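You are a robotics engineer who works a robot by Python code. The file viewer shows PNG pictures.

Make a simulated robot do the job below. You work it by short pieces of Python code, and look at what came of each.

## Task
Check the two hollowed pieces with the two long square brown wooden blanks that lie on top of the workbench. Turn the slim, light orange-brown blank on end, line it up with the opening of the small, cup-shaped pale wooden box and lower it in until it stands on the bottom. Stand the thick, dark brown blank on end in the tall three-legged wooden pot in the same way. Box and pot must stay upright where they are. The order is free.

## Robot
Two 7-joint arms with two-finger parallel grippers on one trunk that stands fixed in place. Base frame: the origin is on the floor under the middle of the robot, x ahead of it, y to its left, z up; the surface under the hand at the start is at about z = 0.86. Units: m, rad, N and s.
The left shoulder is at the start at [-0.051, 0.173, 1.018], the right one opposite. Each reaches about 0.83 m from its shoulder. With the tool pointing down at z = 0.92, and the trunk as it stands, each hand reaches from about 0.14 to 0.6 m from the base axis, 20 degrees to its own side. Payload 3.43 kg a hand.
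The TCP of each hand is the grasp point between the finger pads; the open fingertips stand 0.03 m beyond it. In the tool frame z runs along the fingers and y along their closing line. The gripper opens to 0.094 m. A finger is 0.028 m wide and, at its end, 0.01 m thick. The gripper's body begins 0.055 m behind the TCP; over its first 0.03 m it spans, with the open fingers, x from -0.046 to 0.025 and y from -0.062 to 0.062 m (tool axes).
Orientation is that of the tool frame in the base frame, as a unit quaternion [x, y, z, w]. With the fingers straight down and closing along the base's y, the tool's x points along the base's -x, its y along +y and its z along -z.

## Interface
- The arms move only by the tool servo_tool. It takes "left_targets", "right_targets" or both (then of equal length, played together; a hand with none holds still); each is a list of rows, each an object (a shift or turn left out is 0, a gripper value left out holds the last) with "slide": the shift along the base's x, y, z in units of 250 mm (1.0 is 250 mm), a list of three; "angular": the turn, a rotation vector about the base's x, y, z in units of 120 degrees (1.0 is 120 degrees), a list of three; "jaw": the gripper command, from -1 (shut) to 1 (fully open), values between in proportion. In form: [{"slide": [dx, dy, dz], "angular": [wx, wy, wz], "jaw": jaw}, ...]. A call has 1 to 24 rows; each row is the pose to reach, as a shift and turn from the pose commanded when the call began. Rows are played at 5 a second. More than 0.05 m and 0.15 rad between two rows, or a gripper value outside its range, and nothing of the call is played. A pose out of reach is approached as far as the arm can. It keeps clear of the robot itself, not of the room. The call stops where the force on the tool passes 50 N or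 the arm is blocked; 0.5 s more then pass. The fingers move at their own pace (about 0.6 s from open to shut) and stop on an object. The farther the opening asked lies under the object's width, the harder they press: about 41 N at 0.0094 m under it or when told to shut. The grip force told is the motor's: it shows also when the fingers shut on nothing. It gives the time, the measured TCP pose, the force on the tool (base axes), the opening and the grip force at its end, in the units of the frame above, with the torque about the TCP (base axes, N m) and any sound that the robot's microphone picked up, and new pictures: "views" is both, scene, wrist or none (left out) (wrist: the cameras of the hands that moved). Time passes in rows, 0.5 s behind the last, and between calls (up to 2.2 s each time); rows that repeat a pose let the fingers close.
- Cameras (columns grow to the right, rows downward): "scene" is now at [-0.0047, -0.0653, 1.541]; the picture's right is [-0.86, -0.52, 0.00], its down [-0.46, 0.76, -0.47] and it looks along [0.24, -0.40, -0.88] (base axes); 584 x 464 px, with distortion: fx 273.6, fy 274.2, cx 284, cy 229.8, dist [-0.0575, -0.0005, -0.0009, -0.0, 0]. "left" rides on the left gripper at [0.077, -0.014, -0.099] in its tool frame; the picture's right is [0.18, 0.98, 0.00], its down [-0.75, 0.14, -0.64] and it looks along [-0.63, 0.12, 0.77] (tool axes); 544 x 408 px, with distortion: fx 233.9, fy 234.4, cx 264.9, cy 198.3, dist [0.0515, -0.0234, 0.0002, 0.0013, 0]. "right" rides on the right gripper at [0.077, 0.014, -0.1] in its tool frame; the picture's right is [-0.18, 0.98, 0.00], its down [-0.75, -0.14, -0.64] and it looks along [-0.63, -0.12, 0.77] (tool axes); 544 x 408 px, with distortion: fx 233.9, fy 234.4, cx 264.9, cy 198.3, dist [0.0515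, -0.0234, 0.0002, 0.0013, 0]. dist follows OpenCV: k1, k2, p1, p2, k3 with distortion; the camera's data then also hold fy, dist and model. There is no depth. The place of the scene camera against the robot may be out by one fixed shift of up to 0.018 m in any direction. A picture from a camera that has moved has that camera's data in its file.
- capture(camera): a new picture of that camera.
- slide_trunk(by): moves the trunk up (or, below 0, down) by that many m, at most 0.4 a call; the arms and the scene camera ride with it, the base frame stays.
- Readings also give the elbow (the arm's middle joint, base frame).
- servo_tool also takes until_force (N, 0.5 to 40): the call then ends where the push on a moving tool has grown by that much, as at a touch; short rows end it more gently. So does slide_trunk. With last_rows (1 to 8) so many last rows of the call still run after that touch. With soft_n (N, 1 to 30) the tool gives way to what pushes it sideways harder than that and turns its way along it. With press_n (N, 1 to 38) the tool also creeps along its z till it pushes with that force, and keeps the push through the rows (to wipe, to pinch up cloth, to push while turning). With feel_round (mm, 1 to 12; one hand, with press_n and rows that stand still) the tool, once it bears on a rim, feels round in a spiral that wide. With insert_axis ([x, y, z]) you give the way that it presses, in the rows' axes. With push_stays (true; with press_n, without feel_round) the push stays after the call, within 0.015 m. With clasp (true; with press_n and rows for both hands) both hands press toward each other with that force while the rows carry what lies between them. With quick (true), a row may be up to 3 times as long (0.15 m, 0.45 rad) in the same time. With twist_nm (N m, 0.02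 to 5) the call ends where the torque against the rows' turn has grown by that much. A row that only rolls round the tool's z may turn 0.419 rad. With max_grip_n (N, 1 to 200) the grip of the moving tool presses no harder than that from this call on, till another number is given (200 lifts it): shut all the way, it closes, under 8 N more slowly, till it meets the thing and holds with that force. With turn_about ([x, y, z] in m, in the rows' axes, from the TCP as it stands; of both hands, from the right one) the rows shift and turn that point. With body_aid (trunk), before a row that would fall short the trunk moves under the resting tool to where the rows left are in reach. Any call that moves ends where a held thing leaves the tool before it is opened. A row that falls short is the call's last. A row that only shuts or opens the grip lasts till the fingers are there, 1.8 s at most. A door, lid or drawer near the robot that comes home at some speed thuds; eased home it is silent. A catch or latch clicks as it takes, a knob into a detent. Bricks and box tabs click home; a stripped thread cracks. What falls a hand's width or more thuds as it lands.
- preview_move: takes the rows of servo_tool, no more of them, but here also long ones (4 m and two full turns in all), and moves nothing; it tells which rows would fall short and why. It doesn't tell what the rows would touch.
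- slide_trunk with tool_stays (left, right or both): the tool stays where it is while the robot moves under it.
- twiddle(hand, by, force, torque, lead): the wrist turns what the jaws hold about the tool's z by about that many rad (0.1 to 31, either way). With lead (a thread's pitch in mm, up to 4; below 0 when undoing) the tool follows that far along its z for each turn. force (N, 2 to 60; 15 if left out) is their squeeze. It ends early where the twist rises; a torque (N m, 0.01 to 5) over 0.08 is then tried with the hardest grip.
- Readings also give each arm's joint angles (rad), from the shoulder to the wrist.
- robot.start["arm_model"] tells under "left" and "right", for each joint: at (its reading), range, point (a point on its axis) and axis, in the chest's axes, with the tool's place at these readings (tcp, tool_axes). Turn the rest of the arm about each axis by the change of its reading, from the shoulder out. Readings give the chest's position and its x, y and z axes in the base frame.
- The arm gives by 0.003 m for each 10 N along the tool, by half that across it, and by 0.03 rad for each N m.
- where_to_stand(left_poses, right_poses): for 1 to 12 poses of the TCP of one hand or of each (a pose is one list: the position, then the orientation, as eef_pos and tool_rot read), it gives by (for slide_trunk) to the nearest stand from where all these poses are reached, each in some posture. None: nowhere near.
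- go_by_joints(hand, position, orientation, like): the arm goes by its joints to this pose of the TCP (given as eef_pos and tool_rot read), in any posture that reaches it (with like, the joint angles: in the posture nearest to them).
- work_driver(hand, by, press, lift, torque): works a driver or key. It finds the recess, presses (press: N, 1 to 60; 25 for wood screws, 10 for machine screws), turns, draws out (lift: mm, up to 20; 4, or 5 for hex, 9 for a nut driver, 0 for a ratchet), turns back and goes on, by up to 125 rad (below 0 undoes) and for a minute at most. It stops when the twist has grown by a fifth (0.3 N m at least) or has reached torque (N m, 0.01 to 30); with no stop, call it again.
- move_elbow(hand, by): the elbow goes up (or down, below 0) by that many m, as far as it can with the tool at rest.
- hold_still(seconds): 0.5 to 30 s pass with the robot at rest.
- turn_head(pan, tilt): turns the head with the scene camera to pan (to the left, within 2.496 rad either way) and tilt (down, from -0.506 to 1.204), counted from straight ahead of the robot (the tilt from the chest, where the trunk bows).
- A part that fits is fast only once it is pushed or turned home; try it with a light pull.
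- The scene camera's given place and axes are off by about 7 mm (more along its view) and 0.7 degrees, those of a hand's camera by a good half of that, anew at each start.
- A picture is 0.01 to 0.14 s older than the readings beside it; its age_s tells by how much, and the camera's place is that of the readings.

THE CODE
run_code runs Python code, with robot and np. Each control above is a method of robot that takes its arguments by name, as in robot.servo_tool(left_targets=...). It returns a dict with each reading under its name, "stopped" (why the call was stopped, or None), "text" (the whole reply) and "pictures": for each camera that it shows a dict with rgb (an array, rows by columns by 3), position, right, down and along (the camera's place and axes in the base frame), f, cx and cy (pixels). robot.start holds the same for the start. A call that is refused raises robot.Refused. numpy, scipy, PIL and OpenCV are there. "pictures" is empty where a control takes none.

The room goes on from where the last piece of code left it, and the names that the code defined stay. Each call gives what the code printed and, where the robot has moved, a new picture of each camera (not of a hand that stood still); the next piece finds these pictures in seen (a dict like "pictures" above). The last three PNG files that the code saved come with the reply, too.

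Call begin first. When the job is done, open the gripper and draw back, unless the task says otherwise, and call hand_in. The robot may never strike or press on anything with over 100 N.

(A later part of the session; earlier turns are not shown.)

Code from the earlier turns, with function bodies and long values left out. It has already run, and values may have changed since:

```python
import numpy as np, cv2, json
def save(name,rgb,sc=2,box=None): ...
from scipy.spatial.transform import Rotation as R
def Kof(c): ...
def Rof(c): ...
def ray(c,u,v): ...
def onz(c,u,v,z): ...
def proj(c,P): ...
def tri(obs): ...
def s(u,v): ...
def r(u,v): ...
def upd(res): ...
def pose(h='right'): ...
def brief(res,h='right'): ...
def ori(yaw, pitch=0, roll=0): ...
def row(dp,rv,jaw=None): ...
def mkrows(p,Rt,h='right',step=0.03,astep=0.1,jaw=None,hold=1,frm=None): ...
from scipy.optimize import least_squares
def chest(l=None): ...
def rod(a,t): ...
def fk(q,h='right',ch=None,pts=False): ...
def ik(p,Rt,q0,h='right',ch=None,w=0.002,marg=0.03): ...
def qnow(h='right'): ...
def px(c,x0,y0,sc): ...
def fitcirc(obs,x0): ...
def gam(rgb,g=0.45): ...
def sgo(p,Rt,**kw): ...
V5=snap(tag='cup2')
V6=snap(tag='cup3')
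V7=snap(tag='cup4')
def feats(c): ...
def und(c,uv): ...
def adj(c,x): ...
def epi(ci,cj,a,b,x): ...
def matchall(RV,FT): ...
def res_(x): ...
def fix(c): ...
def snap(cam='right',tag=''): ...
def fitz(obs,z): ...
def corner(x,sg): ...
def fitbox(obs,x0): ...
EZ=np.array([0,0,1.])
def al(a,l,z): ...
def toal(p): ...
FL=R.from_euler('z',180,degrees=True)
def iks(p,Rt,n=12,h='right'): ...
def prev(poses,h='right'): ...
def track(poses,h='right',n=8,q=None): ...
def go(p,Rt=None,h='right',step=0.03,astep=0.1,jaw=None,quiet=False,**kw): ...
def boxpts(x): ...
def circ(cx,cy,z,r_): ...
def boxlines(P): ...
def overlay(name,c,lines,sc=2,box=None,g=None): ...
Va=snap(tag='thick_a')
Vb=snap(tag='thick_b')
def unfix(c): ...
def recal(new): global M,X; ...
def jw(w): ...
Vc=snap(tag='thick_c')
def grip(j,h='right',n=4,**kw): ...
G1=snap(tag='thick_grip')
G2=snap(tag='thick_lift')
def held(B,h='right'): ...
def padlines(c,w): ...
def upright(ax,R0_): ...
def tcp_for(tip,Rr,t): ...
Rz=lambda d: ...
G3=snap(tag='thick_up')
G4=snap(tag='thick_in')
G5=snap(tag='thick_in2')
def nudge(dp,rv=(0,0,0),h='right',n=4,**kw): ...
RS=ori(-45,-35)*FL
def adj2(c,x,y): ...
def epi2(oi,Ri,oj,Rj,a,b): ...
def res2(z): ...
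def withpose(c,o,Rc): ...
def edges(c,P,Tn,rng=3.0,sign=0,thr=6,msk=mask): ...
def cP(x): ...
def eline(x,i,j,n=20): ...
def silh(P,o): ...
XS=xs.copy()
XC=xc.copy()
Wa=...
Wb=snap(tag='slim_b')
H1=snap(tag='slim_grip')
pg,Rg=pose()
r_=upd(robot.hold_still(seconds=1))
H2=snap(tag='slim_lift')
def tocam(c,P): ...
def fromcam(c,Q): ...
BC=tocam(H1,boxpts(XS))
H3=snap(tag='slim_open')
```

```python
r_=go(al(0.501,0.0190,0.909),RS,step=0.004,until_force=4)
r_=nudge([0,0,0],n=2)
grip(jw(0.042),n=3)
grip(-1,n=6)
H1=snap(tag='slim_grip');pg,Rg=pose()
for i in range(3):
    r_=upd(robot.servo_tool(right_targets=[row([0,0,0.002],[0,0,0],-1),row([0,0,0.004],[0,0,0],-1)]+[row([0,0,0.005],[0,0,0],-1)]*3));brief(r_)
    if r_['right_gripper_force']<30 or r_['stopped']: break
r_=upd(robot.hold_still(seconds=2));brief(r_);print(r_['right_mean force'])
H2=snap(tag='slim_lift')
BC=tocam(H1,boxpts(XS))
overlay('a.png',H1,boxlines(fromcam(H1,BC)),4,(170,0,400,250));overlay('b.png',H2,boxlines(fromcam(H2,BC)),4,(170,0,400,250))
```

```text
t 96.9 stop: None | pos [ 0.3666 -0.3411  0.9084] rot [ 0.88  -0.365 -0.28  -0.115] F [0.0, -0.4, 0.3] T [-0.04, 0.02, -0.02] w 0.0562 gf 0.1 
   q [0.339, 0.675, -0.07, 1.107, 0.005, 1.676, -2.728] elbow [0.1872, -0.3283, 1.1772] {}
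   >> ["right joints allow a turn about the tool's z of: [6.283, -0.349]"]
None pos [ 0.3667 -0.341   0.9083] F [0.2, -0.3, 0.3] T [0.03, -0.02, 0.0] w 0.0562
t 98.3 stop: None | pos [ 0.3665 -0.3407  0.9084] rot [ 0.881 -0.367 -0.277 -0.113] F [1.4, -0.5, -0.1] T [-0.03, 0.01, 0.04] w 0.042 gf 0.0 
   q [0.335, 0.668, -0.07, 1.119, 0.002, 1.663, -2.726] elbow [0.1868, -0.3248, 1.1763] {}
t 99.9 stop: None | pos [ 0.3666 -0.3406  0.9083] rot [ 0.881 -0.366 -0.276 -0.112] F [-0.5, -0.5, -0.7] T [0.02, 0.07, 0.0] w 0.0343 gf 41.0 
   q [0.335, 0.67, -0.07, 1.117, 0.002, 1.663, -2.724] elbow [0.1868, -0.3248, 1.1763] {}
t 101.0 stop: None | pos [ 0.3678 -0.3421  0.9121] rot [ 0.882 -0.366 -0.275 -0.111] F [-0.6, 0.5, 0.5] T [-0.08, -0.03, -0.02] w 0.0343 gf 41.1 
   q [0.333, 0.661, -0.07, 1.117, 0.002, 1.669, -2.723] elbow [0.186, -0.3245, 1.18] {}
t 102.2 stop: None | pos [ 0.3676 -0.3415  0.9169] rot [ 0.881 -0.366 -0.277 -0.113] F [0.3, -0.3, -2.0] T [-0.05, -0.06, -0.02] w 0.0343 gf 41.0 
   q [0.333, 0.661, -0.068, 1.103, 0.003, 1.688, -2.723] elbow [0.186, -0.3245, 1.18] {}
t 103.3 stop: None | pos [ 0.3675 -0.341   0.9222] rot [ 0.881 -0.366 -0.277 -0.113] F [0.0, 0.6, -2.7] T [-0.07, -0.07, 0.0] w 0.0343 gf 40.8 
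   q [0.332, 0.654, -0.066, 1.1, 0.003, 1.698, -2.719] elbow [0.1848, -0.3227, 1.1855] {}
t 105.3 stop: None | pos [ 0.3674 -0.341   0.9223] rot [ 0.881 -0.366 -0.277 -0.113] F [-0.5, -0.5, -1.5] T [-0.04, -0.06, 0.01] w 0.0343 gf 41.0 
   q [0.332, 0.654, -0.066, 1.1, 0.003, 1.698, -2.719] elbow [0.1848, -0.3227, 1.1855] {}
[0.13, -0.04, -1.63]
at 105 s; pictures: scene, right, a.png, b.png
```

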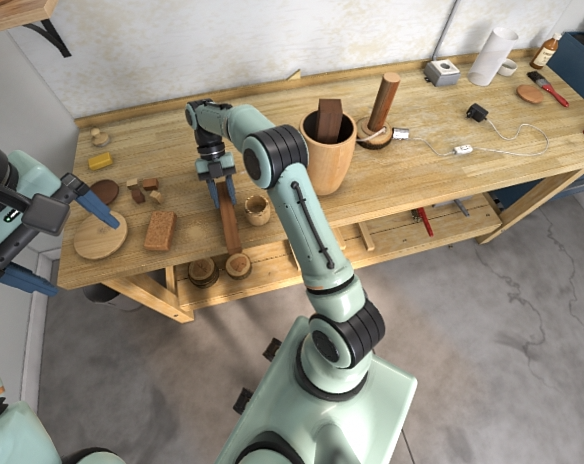

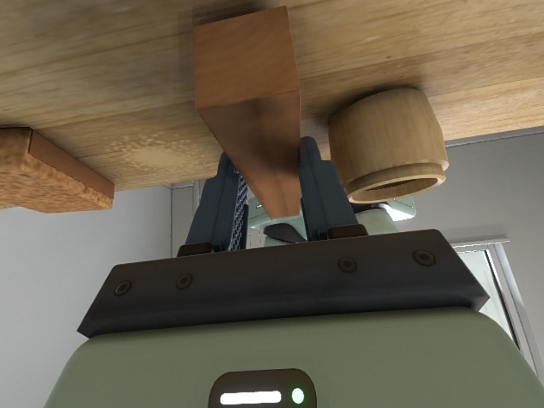

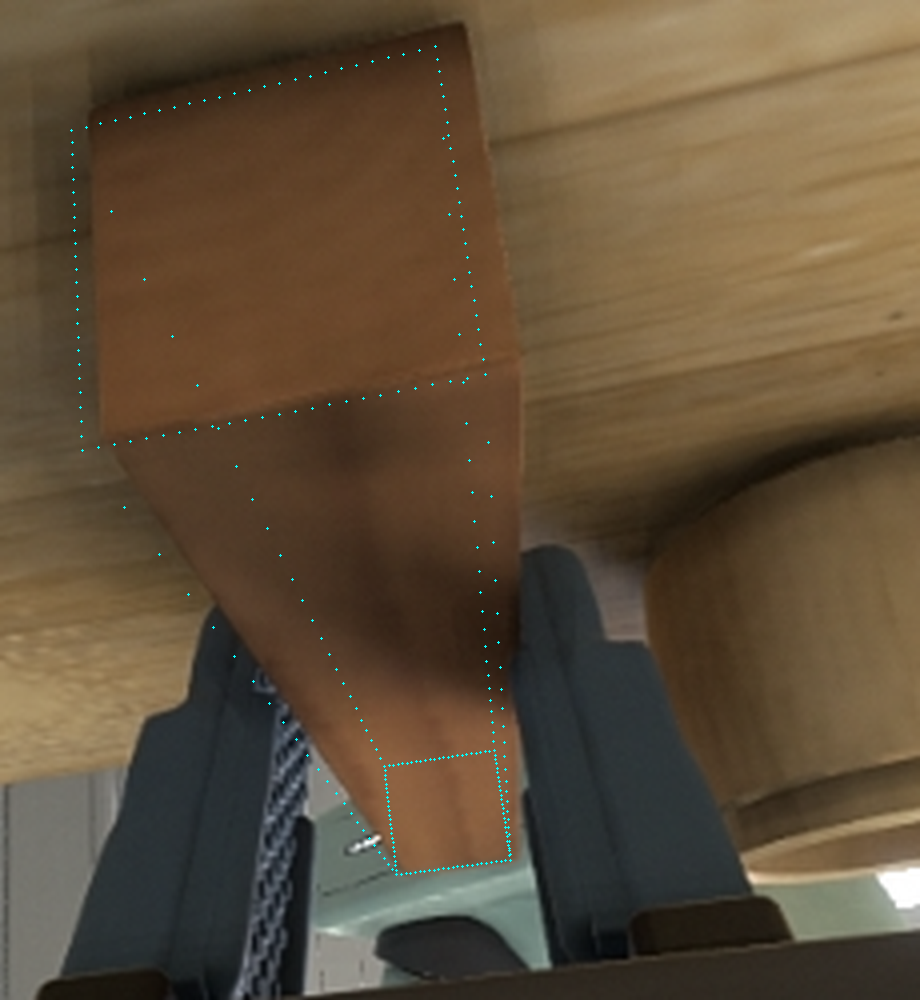

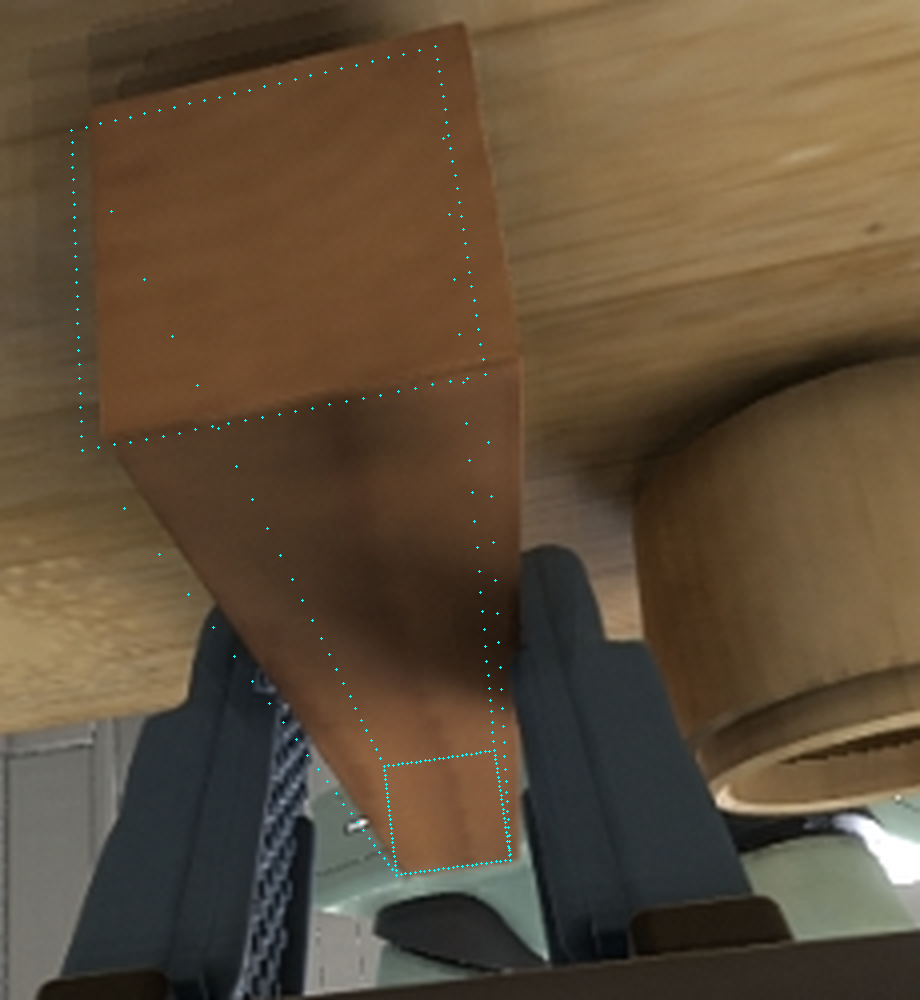

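```python
LS,WS=0.212,0.0344
B0=np.array([[i*LS/2,j*WS/2,k*WS/2] for i in(-1,1) for j in(-1,1) for k in(-1,1)])
def pbox(y): return R.from_rotvec(y[3:6]).apply(B0*[1,1,1])+y[:3]
def el(P,i,j,n,t0=0.08,t1=0.92):
    t=np.linspace(t0,t1,n)[:,None];return P[i]*(1-t)+P[j]*t,np.tile(P[j]-P[i],(n,1))/np.linalg.norm(P[j]-P[i])
h=px(H1,170,0,4)
cs_=[(6,h(90,108)),(4,h(465,22)),(7,h(102,438)),(5,h(521,355)),(3,h(402,873)),(1,h(519,857))]
y0=np.r_[boxpts(XS).mean(0),0,0,XS[2]]
f=lambda y:np.concatenate([proj(H1,pbox(y)[i])[0]-o[1:] for i,o in cs_])
s_=least_squares(f,y0);y1=s_.x;print(y1,s_.fun.round(1))
EL=[(4,6,10),(4,5,10),(6,7,10),(3,7,30),(1,5,30),(1,3,8)]
for it in range(3):
    E=[(ij,edges(H1,*el(pbox(y1),*ij),rng=2,thr=4,msk=None)) for ij in EL];E=[x for x in E if x[1]]
    f=lambda y:np.concatenate([((proj(H1,el(pbox(y),*ij)[0][[k for k,_,_ in e]])-np.array([p for _,p,_ in e]))*np.array([n for _,_,n in e])).sum(1) for ij,e in E])
    s_=least_squares(f,y1,loss='soft_l1',f_scale=0.3,x_scale=0.001);y1=s_.x
print(y1,R.from_rotvec(y1[3:]).as_euler('ZYX',degrees=True),np.median(np.abs(s_.fun)))
BC=tocam(H1,pbox(y1))
overlay('a.png',H2,boxlines(fromcam(H2,BC)),4,(170,0,400,250))
BS=np.mean([c['rot'].inv().apply(fromcam(c,BC)-c['tcp']) for c in (Wa,Wb,H1,H2,H3,V5,V6,V7,Va,Vb,Vc,G1,G2,G3,G4,G5)],0)
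tipS=BS[:4].mean(0);axS=tipS-BS[4:].mean(0);axS/=np.linalg.norm(axS);print(BS,tipS,axS,Rg.apply(axS))
RV_=upright(axS,ori(-75,55)*FL)
path=[(al(0.505,0.025,0.96),ori(-45,-30)*FL),(al(0.53,0.035,1.02),ori(-45,-10)*FL),(al(0.53,0.04,1.07),ori(-50,20)*FL),(al(0.50,0.04,1.10),ori(-65,45)*FL),(tcp_for(al(0.48,0.02,0.95),RV_,tipS),RV_),(tcp_for(np.r_[XC[:2],0.945],RV_,tipS),RV_),(tcp_for(np.r_[XC[:2],0.865],RV_,tipS),RV_)]
track(path);prev(path)
for p,Rt in path:
    P=Rt.apply(BS)+p;print(toal(P[:4].mean(0)),'lowest',P[:,2].min().round(3))
```

```text
[ 0.3314 -0.3071  0.878   0.0014 -0.0039 -0.7891] [-0.2  0.  -0.1 -0.3  0.4 -0.3 -0.1  0.5  0.3  0.  -0.3  0.2]
[ 0.3314 -0.3077  0.879   0.003   0.0004 -0.7843] [-44.9384   0.0873   0.1471] 0.3686612456466274
[[-0.1002  0.0183  0.1277]
 [-0.1198  0.0186  0.0994]
 [-0.1004 -0.0161  0.1275]
 [-0.12   -0.0158  0.0992]
 [ 0.0741  0.018   0.0071]
 [ 0.0546  0.0183 -0.0212]
 [ 0.074  -0.0164  0.0069]
 [ 0.0544 -0.0161 -0.0214]] [-0.1101  0.0012  0.1135] [-0.8224  0.001   0.5689] [-0.7074  0.7068  0.0001]
[ 0.3748 -0.3394  0.96  ] [ 0.29  0.57 -0.07  1.11 -0.02  1.69 -2.69] err 0.0 elbow [ 0.17 -0.32  1.21] wrist [ 0.45 -0.41  1.14]
[ 0.3995 -0.35    1.02  ] [ 0.17  0.4  -0.08  1.18 -0.19  1.51 -2.6 ] err 0.0 elbow [ 0.14 -0.3   1.25] wrist [ 0.42 -0.38  1.22]
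[ 0.4031 -0.3465  1.07  ] [-0.04  0.12 -0.08  1.56 -0.64  1.11 -2.17] err 0.0 elbow [ 0.06 -0.28  1.3 ] wrist [ 0.36 -0.29  1.26]
[ 0.3818 -0.3253  1.1   ] [-0.22  0.05 -0.    1.83 -1.22  1.25 -1.41] err 0.0 elbow [ 0.04 -0.27  1.31] wrist [ 0.32 -0.19  1.24]
[ 0.3466 -0.2954  1.1051] [-0.31  0.09  0.06  1.94 -1.34  1.53 -1.08] err 0.0 elbow [ 0.05 -0.26  1.31] wrist [ 0.3  -0.13  1.22]
[ 0.2681 -0.3315  1.1001] [-0.29 -0.17  0.03  2.22 -1.35  1.48 -1.07] err 0.0 elbow [-0.03 -0.29  1.32] wrist [ 0.22 -0.17  1.22]
[ 0.2681 -0.3315  1.0201] [-0.24 -0.04 -0.02  2.37 -1.46  1.35 -0.8 ] err 0.0 elbow [ 0.01 -0.28  1.32] wrist [ 0.22 -0.17  1.14]
every row is in reach
[0.3529 0.0238 0.9168] lowest 0.899
[0.4019 0.0338 0.9274] lowest 0.912
[0.4655 0.0444 0.9257] lowest 0.916
[0.5018 0.038  0.9419] lowest 0.939
[0.48 0.02 0.95] lowest 0.95
[ 0.4501 -0.0611  0.945 ] lowest 0.945
[ 0.4501 -0.0611  0.865 ] lowest 0.865
at 105 s; pictures: scene, a.png
```

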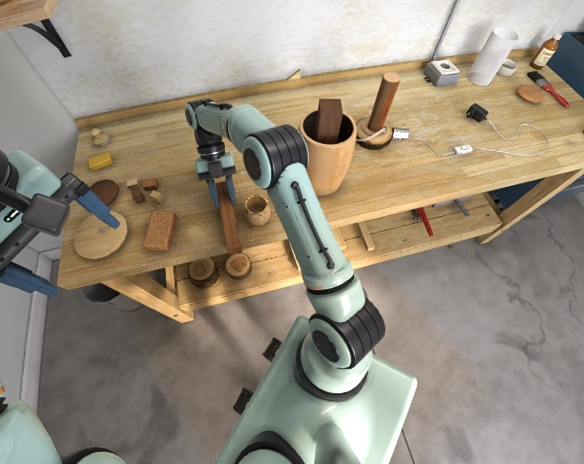

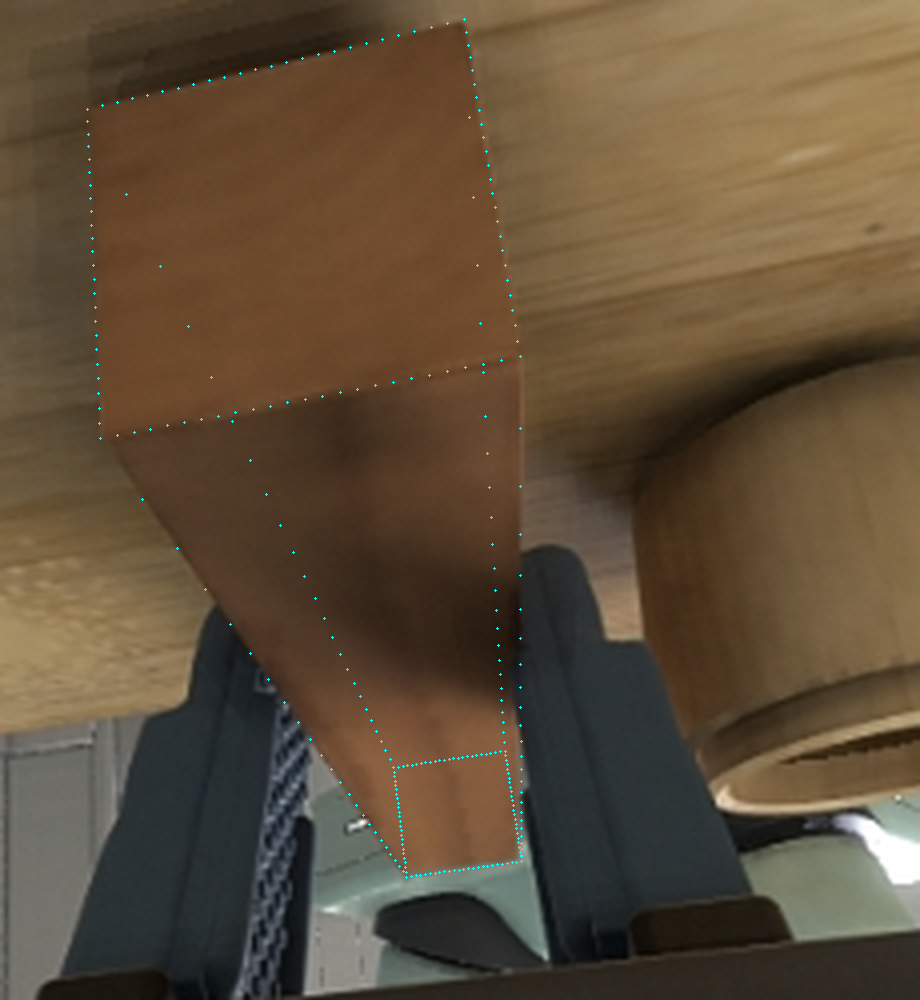

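```python
pl,Rl=pose('left');pv=prev([([0.29,0.14,1.23],Rl)],'left')
if 'every row' in pv['text']:
    go([0.29,0.14,1.23],Rl,h='left')
    for p,Rt in path[:5]:
        r_=go(p,Rt,step=0.015,astep=0.07,jaw=-1)
        if r_['stopped'] or r_['right_gripper_force']<30 or abs(r_['right_grip_width']-0.0343)>0.001: print('CHECK');break
    H4=snap(tag='slim_up');overlay('a.png',H4,boxlines(fromcam(H4,BC))+[circ(*XC)],4,(170,0,400,250))
```

```text
every row is in reach
t 107.2 stop: None | pos [0.2889 0.1392 1.2289] rot [-0.001  1.     0.     0.   ] F [0.3, 0.1, 0.8] T [0.01, 0.02, 0.01] w 0.0939 gf 0.1 
   q [-1.114, 0.079, -0.581, 1.288, -0.335, 1.836, 0.429] elbow [0.0304, 0.2417, 1.3236] {}
   >> ["left joints allow a turn about the tool's z of: [3.316, -2.618]"]
t 108.2 stop: None | pos [ 0.3743 -0.3404  0.96  ] rot [ 0.892 -0.371 -0.241 -0.098] F [-0.2, -0.6, -2.3] T [-0.06, -0.08, -0.03] w 0.0343 gf 40.9 
   q [0.288, 0.578, -0.063, 1.1, -0.026, 1.703, -2.679] elbow [0.1727, -0.3166, 1.2062] {}
   >> ["right joints allow a turn about the tool's z of: [6.283, -0.349]"]
t 110.2 stop: None | pos [ 0.4005 -0.3488  1.0236] rot [ 0.92  -0.382 -0.079 -0.037] F [0.5, -0.4, -0.9] T [-0.03, -0.06, 0.0] w 0.0343 gf 41.0 
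   q [0.169, 0.4, -0.073, 1.171, -0.183, 1.51, -2.595] elbow [0.1386, -0.295, 1.254] {}
   !! off by 0.0039 0.008
   >> ["right joints allow a turn about the tool's z of: [6.283, -0.524]"]
t 112.2 stop: None | pos [ 0.4028 -0.3465  1.0668] rot [ 0.893 -0.415  0.157  0.077] F [0.2, 0.2, -1.8] T [0.0, 0.01, 0.02] w 0.0343 gf 40.9 
   q [-0.051, 0.126, -0.087, 1.564, -0.648, 1.112, -2.155] elbow [0.0677, -0.2816, 1.3044] {}
   !! off by 0.0032 0.008
   >> ["right joints allow a turn about the tool's z of: [5.236, -0.873]"]
t 114.5 stop: None | pos [ 0.3826 -0.3251  1.1016] rot [ 0.78  -0.496  0.322  0.205] F [0.7, -0.1, -2.0] T [-0.01, -0.02, 0.0] w 0.0343 gf 41.1 
   q [-0.23, 0.054, -0.012, 1.822, -1.22, 1.257, -1.407] elbow [0.0401, -0.2703, 1.3163] {}
   >> ["right joints allow a turn about the tool's z of: [4.363, -1.571]"]
t 115.8 stop: None | pos [ 0.3449 -0.2958  1.1054] rot [ 0.704 -0.54   0.366  0.281] F [-0.6, 0.4, -1.8] T [0.08, 0.0, 0.0] w 0.0343 gf 41.1 
   q [-0.319, 0.087, 0.047, 1.941, -1.332, 1.529, -1.08] elbow [0.0511, -0.2645, 1.3133] {}
   >> ["right joints allow a turn about the tool's z of: [4.014, -1.92]"]
at 116 s; pictures: scene, right, left, a.png
```

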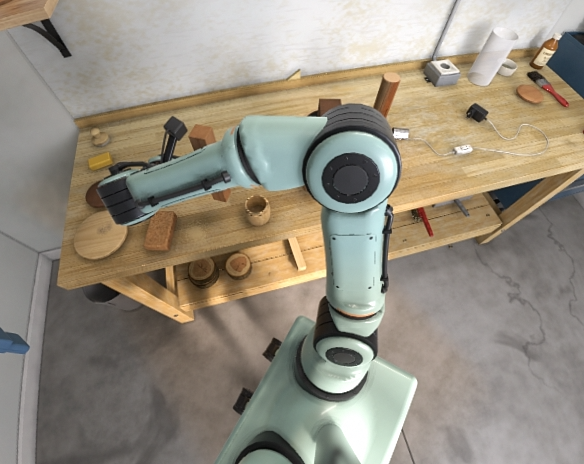

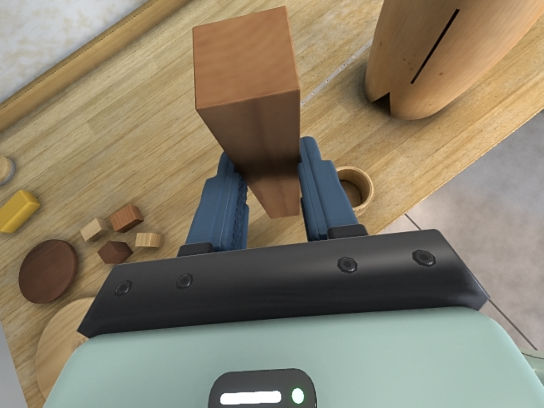

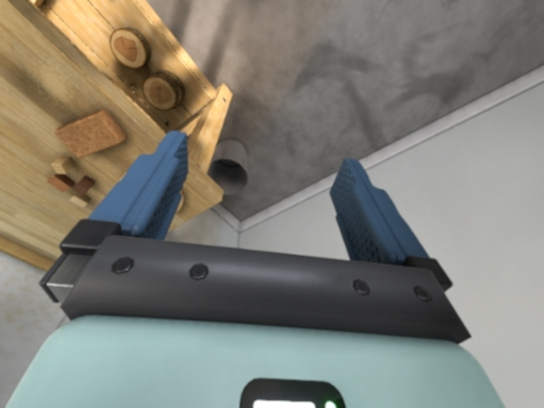

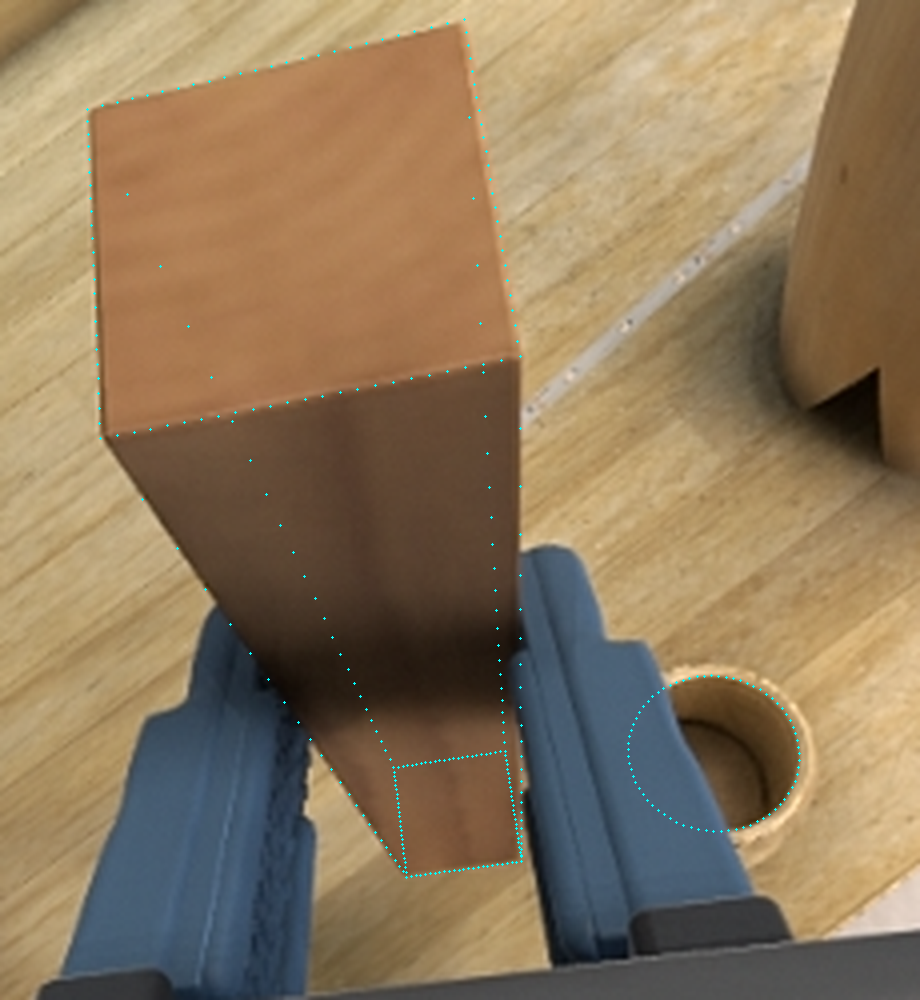

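```python
r_=go(tcp_for(np.r_[XC[:2],0.948],RV_,tipS),RV_,step=0.015,jaw=-1)
r_=go(tcp_for(np.r_[XC[:2],0.930],RV_,tipS),RV_,step=0.004,jaw=-1,until_force=2.5)
nudge([0,0,0],n=3)
H5=snap(tag='over');P=fromcam(H5,BC);print('tip',P[:4].mean(0),'axis',(P[:4].mean(0)-P[4:].mean(0))/LS)
overlay('a.png',H5,boxlines(P)+[circ(*XC)],12,(240,170,320,245));save('b.png',H5['rgb'],12,(240,170,320,245))
Sx=snap('scene');save('c.png',Sx['rgb'],8,(210,140,310,240))
```

```text
t 117.6 stop: None | pos [ 0.2703 -0.3319  1.1027] rot [ 0.701 -0.54   0.369  0.284] F [-0.4, 0.1, -1.5] T [0.05, 0.01, 0.0] w 0.0343 gf 40.8 
   q [-0.297, -0.168, 0.028, 2.215, -1.349, 1.487, -1.068] elbow [-0.0318, -0.2861, 1.3202] {}
   >> ["right joints allow a turn about the tool's z of: [4.014, -1.92]"]
t 119.1 stop: None | pos [ 0.2677 -0.3313  1.0839] rot [ 0.701 -0.54   0.369  0.284] F [0.1, 0.3, -0.9] T [0.05, -0.01, 0.01] w 0.0343 gf 40.9 
   q [-0.288, -0.148, 0.019, 2.26, -1.365, 1.459, -1.007] elbow [-0.0221, -0.2865, 1.3194] {}
   >> ["right joints allow a turn about the tool's z of: [4.014, -1.92]"]
None pos [ 0.2677 -0.3311  1.0839] F [-0.4, -0.5, -1.7] T [0.05, 0.01, 0.01] w 0.0343
tip [ 0.2749 -0.3608  0.9286] axis [ 0.0012 -0.0029 -1.    ]
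at 120 s; pictures: scene, right, a.png, b.png, c.png
```

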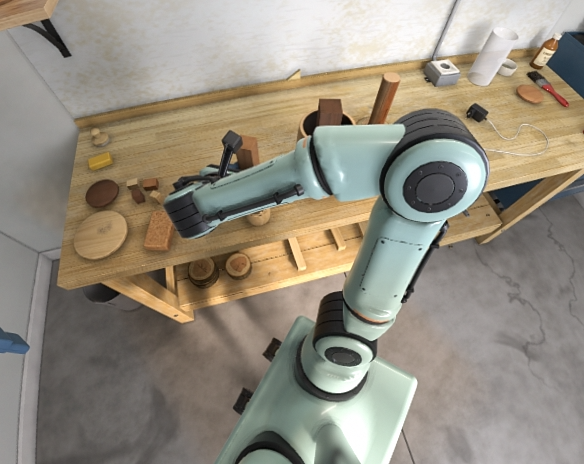

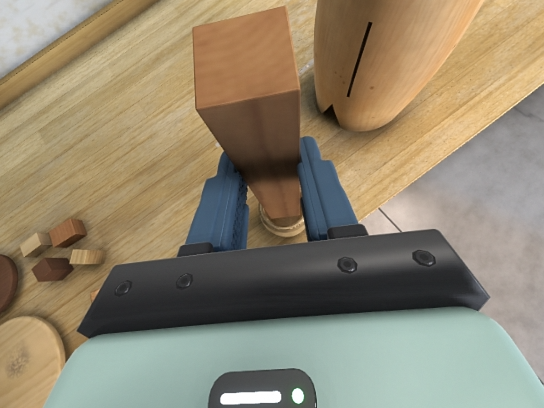

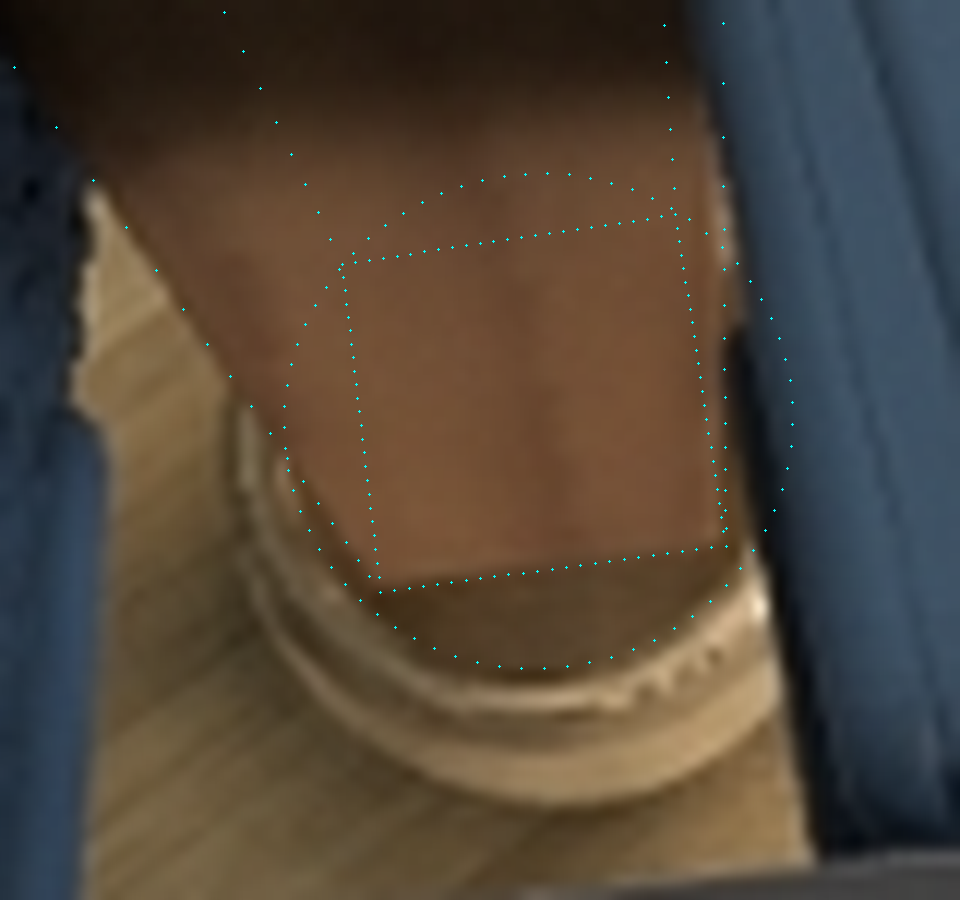

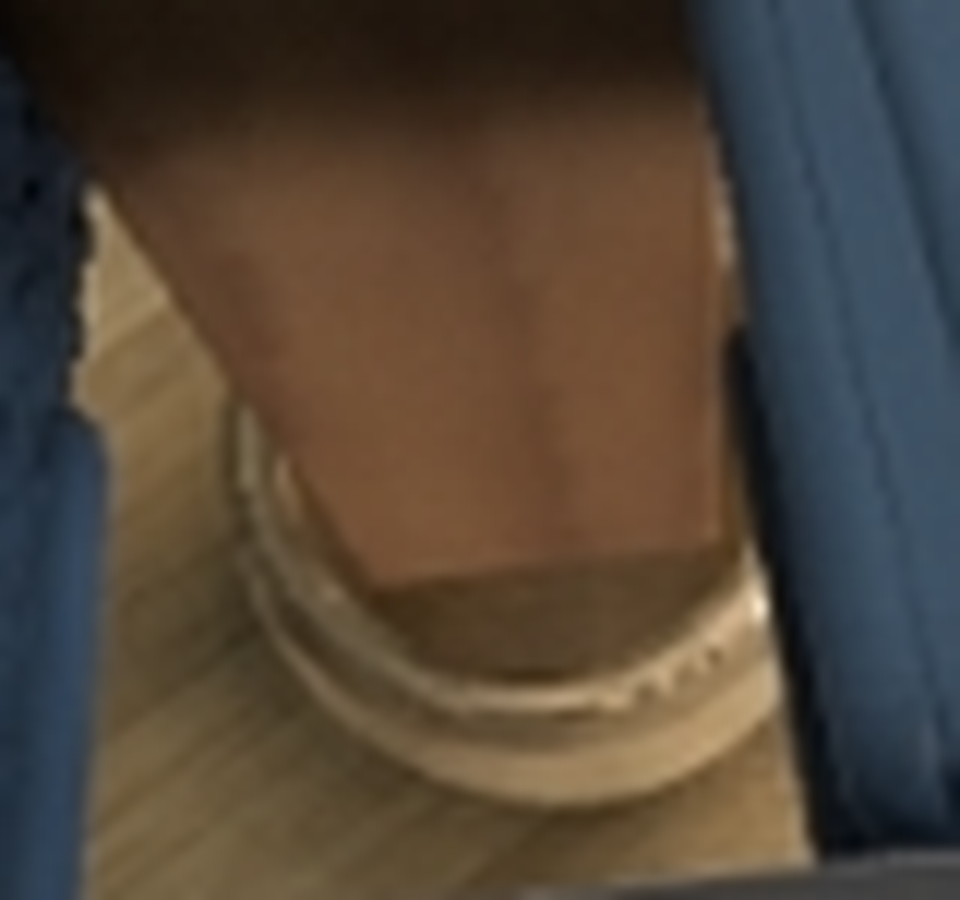

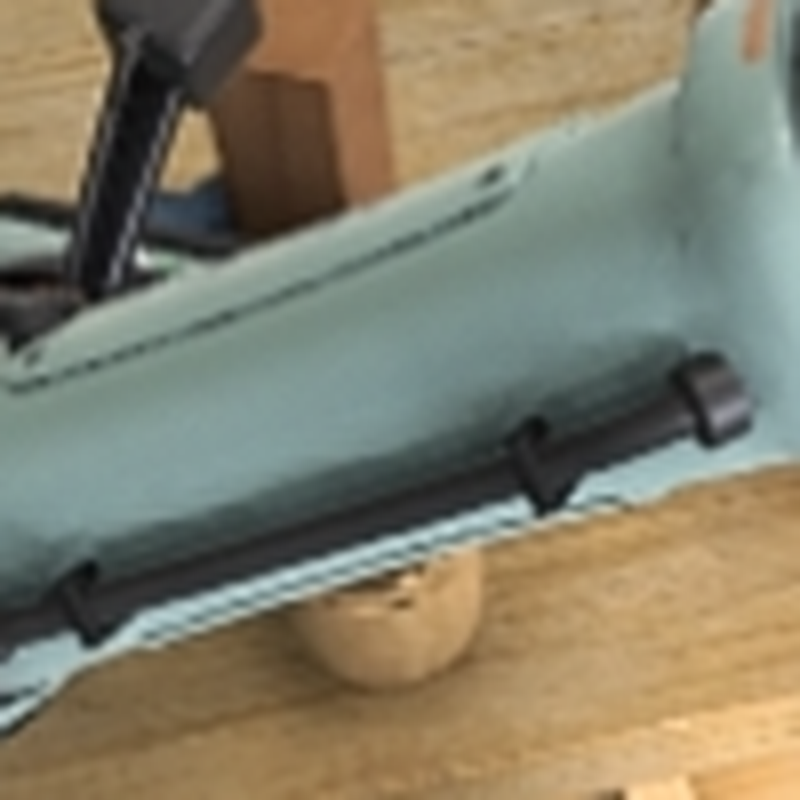

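```python
def align(c,xc0,verbose=True):
    P=fromcam(c,BC);x=np.array(xc0,float)
    ang=np.radians(np.linspace(105-62,105+45,30))  # arc facing the hand
    pts=lambda x:np.c_[x[0]+0.0262*np.cos(ang),x[1]+0.0262*np.sin(ang),np.full(len(ang),x[2])]
    Tn=np.c_[-np.sin(ang),np.cos(ang),0*ang]
    for it in range(3):
        e=edges(c,pts(x),Tn,rng=1.75,thr=6,msk=None,sign=SG)
        f=lambda v:((proj(c,pts([v[0],v[1],x[2]])[[k for k,_,_ in e]])-np.array([p for _,p,_ in e]))*np.array([n for _,_,n in e])).sum(1)
        s_=least_squares(f,x[:2],loss='soft_l1',f_scale=0.2,x_scale=0.001);x[:2]=s_.x
    if verbose: print('rim',x,len(e),s_.fun.round(1))
    return x
ang0=np.radians(105);p_=np.array([[XC[0]+0.0262*np.cos(ang0),XC[1]+0.0262*np.sin(ang0),XC[2]]]);t_=proj(H5,p_+np.array([[-np.sin(ang0),np.cos(ang0),0]])*1e-4)-proj(H5,p_)
SG=1 if -t_[0,0]>0 else -1
xr=align(H5,XC)
k5=px(H5,240,170,12);P=fromcam(H5,BC);zt_=P[:4,2].mean()
cl,cr=onz(*k5(374,592),zt_),onz(*k5(719,543),zt_);u_=(cr-cl)/np.linalg.norm(cr-cl);fw=np.cross(EZ,u_)
fw=fw*np.sign(fw@(P[:4].mean(0)-(cl+cr)/2));tipm=(cl+cr)/2+fw*WS/2
print('width',np.linalg.norm(cr-cl),'tip measured',tipm,'model',P[:4].mean(0))
print('manual rim',fitz([k5(*p) for p in [(345,585),(400,645),(460,674),(535,682),(610,670),(680,637),(735,590),(298,510)]],0.920))
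dv=xr[:2]-tipm[:2];print('offset mm',dv*1000,'fwd',dv@fw[:2]*1000,'right',dv@u_[:2]*1000)
dT=tipm-P[:4].mean(0);dTc=dT@Rof(H5).T
overlay('a.png',H5,boxlines(P+dT)+[circ(*xr)],12,(240,170,320,245))
```

```text
rim [ 0.275  -0.3596  0.9202  0.0263] 30 [-0.6 -0.6 -0.7 -0.7 -0.7 -0.7  0.2  0.4  0.5  0.5  0.5  0.3  0.2  0.1  0.  -0.  -0.  -0.   0.   0.1  0.1 -0.  -0.  -0.  -0.2 -0.2 -0.2 -0.2  0.1
 -0.1]
width 0.03441888394821929 tip measured [ 0.2758 -0.3608  0.9286] model [ 0.2749 -0.3608  0.9286]
manual rim (array([ 0.2747, -0.3595,  0.0257]), array([-0.6,  0.2,  0.3, -0.1, -0.2, -0.1,  0.1,  0.2]))
offset mm [-0.8259  1.256 ] fwd -1.4334202615096472 right 0.45257372388067385
at 120 s; pictures: a.png
```

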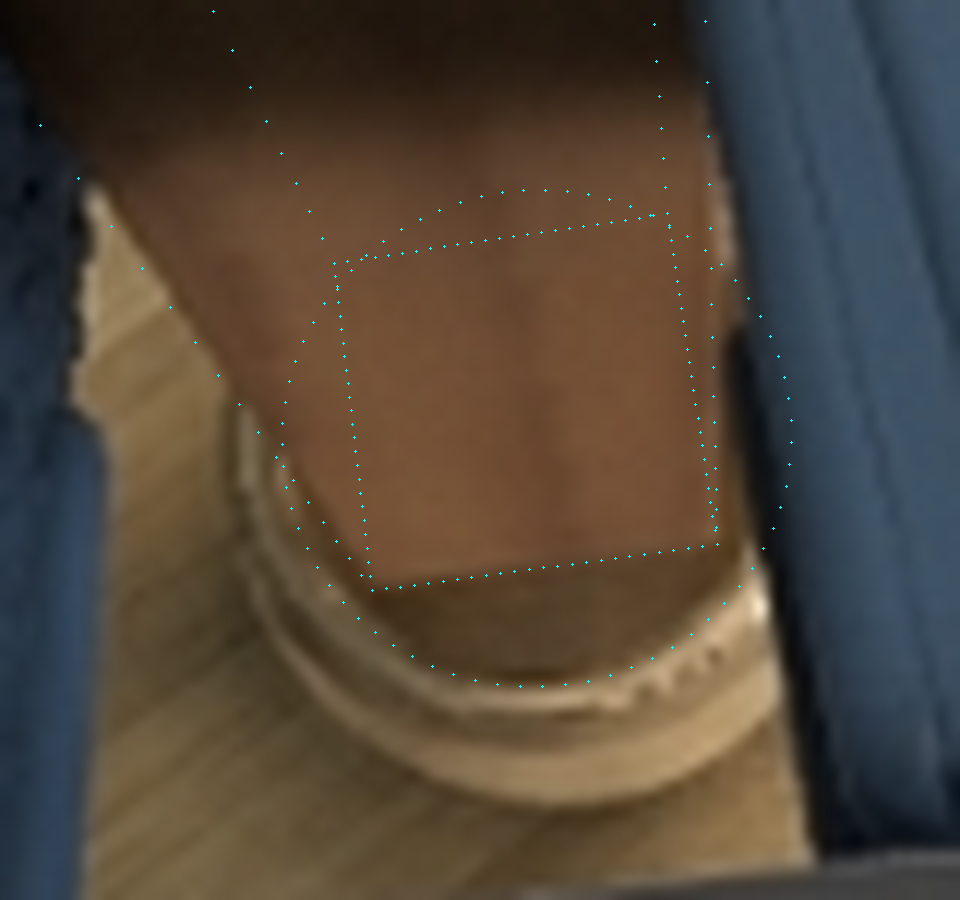

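```python
BC2=BC.copy();BC2[:4]+=dTc
def stepdown(d,n=3,uf=2.0):
    d=np.array(d,float)
    res=upd(robot.servo_tool(right_targets=[row(d*(i+1)/n,[0,0,0],-1) for i in range(n)],until_force=uf))
    st=res['stopped']
    res=upd(robot.hold_still(seconds=0.8))
    print('stop' if st else 'ok','pos',np.array(res['right_eef_pos']),'Fmean',res['right_mean force'],'T',res['right_torque'],'w',res['right_grip_width'],res['right_gripper_force']);return st,res
stepdown([-0.001,0.001,-0.0045])
H6=snap(tag='over2');P=fromcam(H6,BC2);print('tip',P[:4].mean(0),'axis',(P[:4].mean(0)-P[4:].mean(0))/LS)
xr=align(H6,xr);print((xr[:2]-P[:4].mean(0)[:2])*1000)
overlay('a.png',H6,boxlines(P)+[circ(*xr)],12,(240,170,320,245));save('b.png',H6['rgb'],12,(240,170,320,245))
```

```text
ok pos [ 0.2663 -0.3288  1.0794] Fmean [-0.1, -0.01, -1.35] T [0.05, -0.02, 0.0] w 0.0343 40.6
tip [ 0.2739 -0.359   0.9243] axis [ 0.0051 -0.0025 -1.0001]
rim [ 0.2739 -0.3591  0.9202  0.0263] 30 [ 1.1  1.  -0.7 -0.7 -0.8 -0.7 -0.7 -0.5  0.1  0.2  0.3  0.3  0.2  0.3  0.3  0.3  0.1 -0.1 -0.  -0.  -0.1 -0.2 -0.1 -0.1 -0.1 -0.   0.   0.   0.
  0.1]
[ 0.0092 -0.0535]
at 121 s; pictures: scene, right, a.png, b.png
```

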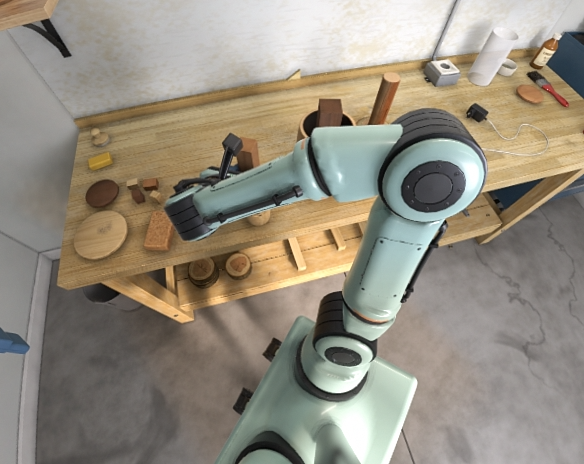

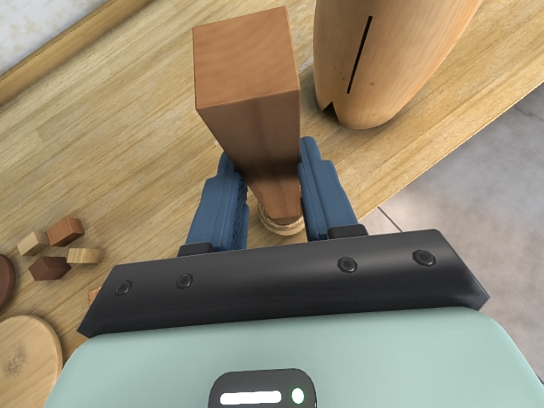

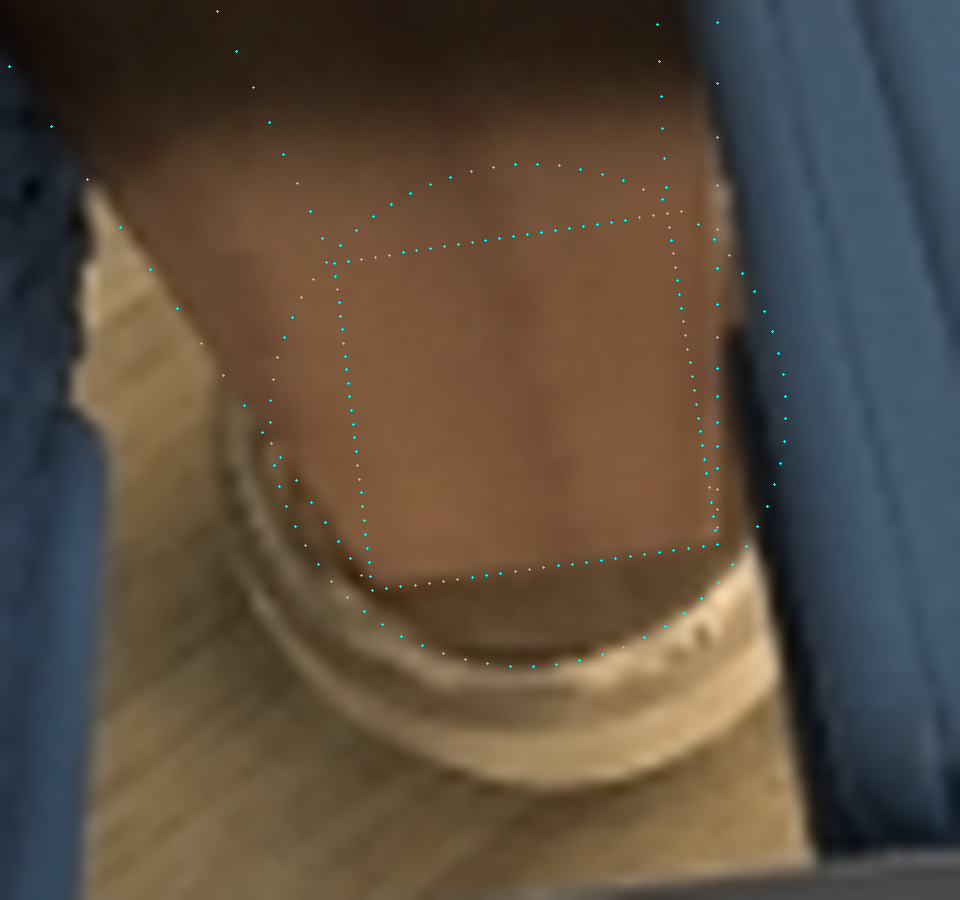

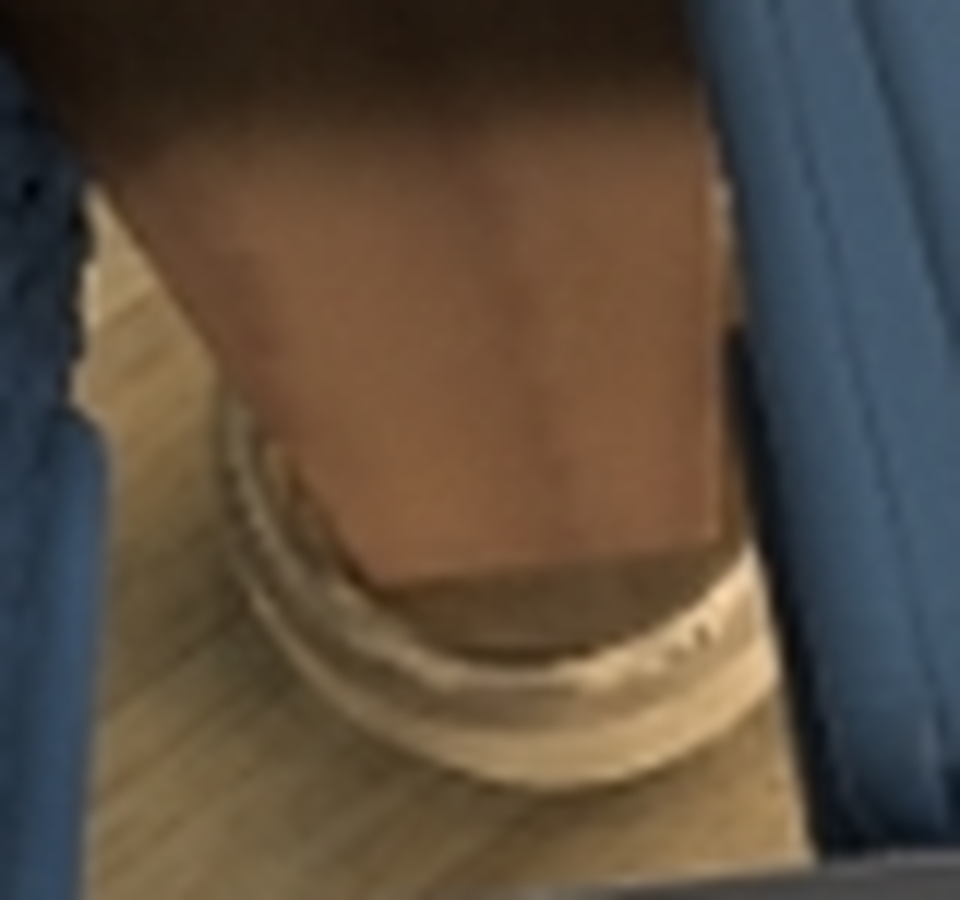

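```python
for i in range(5):
    st,res=stepdown([0,-0.0003 if i==0 else 0,-0.003])
    if st or res['right_mean force'][2]>-0.7: break
H7=snap(tag='in1');P=fromcam(H7,BC2);print('tip',P[:4].mean(0),'axis',(P[:4].mean(0)-P[4:].mean(0))/LS)
overlay('a.png',H7,boxlines(P)+[circ(*xr)],12,(240,170,320,245))
```

```text
ok pos [ 0.2665 -0.3285  1.0767] Fmean [-0.2, -0.39, -1.51] T [0.03, 0.02, 0.02] w 0.0343 41.2
ok pos [ 0.2657 -0.3294  1.0729] Fmean [0.33, -0.12, -1.66] T [0.05, 0.0, -0.03] w 0.0343 41.5
ok pos [ 0.2663 -0.3297  1.0722] Fmean [-0.08, 0.05, -1.56] T [0.05, -0.03, 0.02] w 0.0343 41.3
ok pos [ 0.267  -0.329   1.0684] Fmean [0.28, 0.11, -1.73] T [0.08, 0.0, -0.02] w 0.0343 41.0
ok pos [ 0.2659 -0.3294  1.0649] Fmean [0.05, -0.15, -1.42] T [0.04, 0.01, 0.01] w 0.0343 41.0
tip [ 0.2729 -0.3601  0.9097] axis [ 0.0041 -0.0017 -1.    ]
at 130 s; pictures: scene, right, a.png
```

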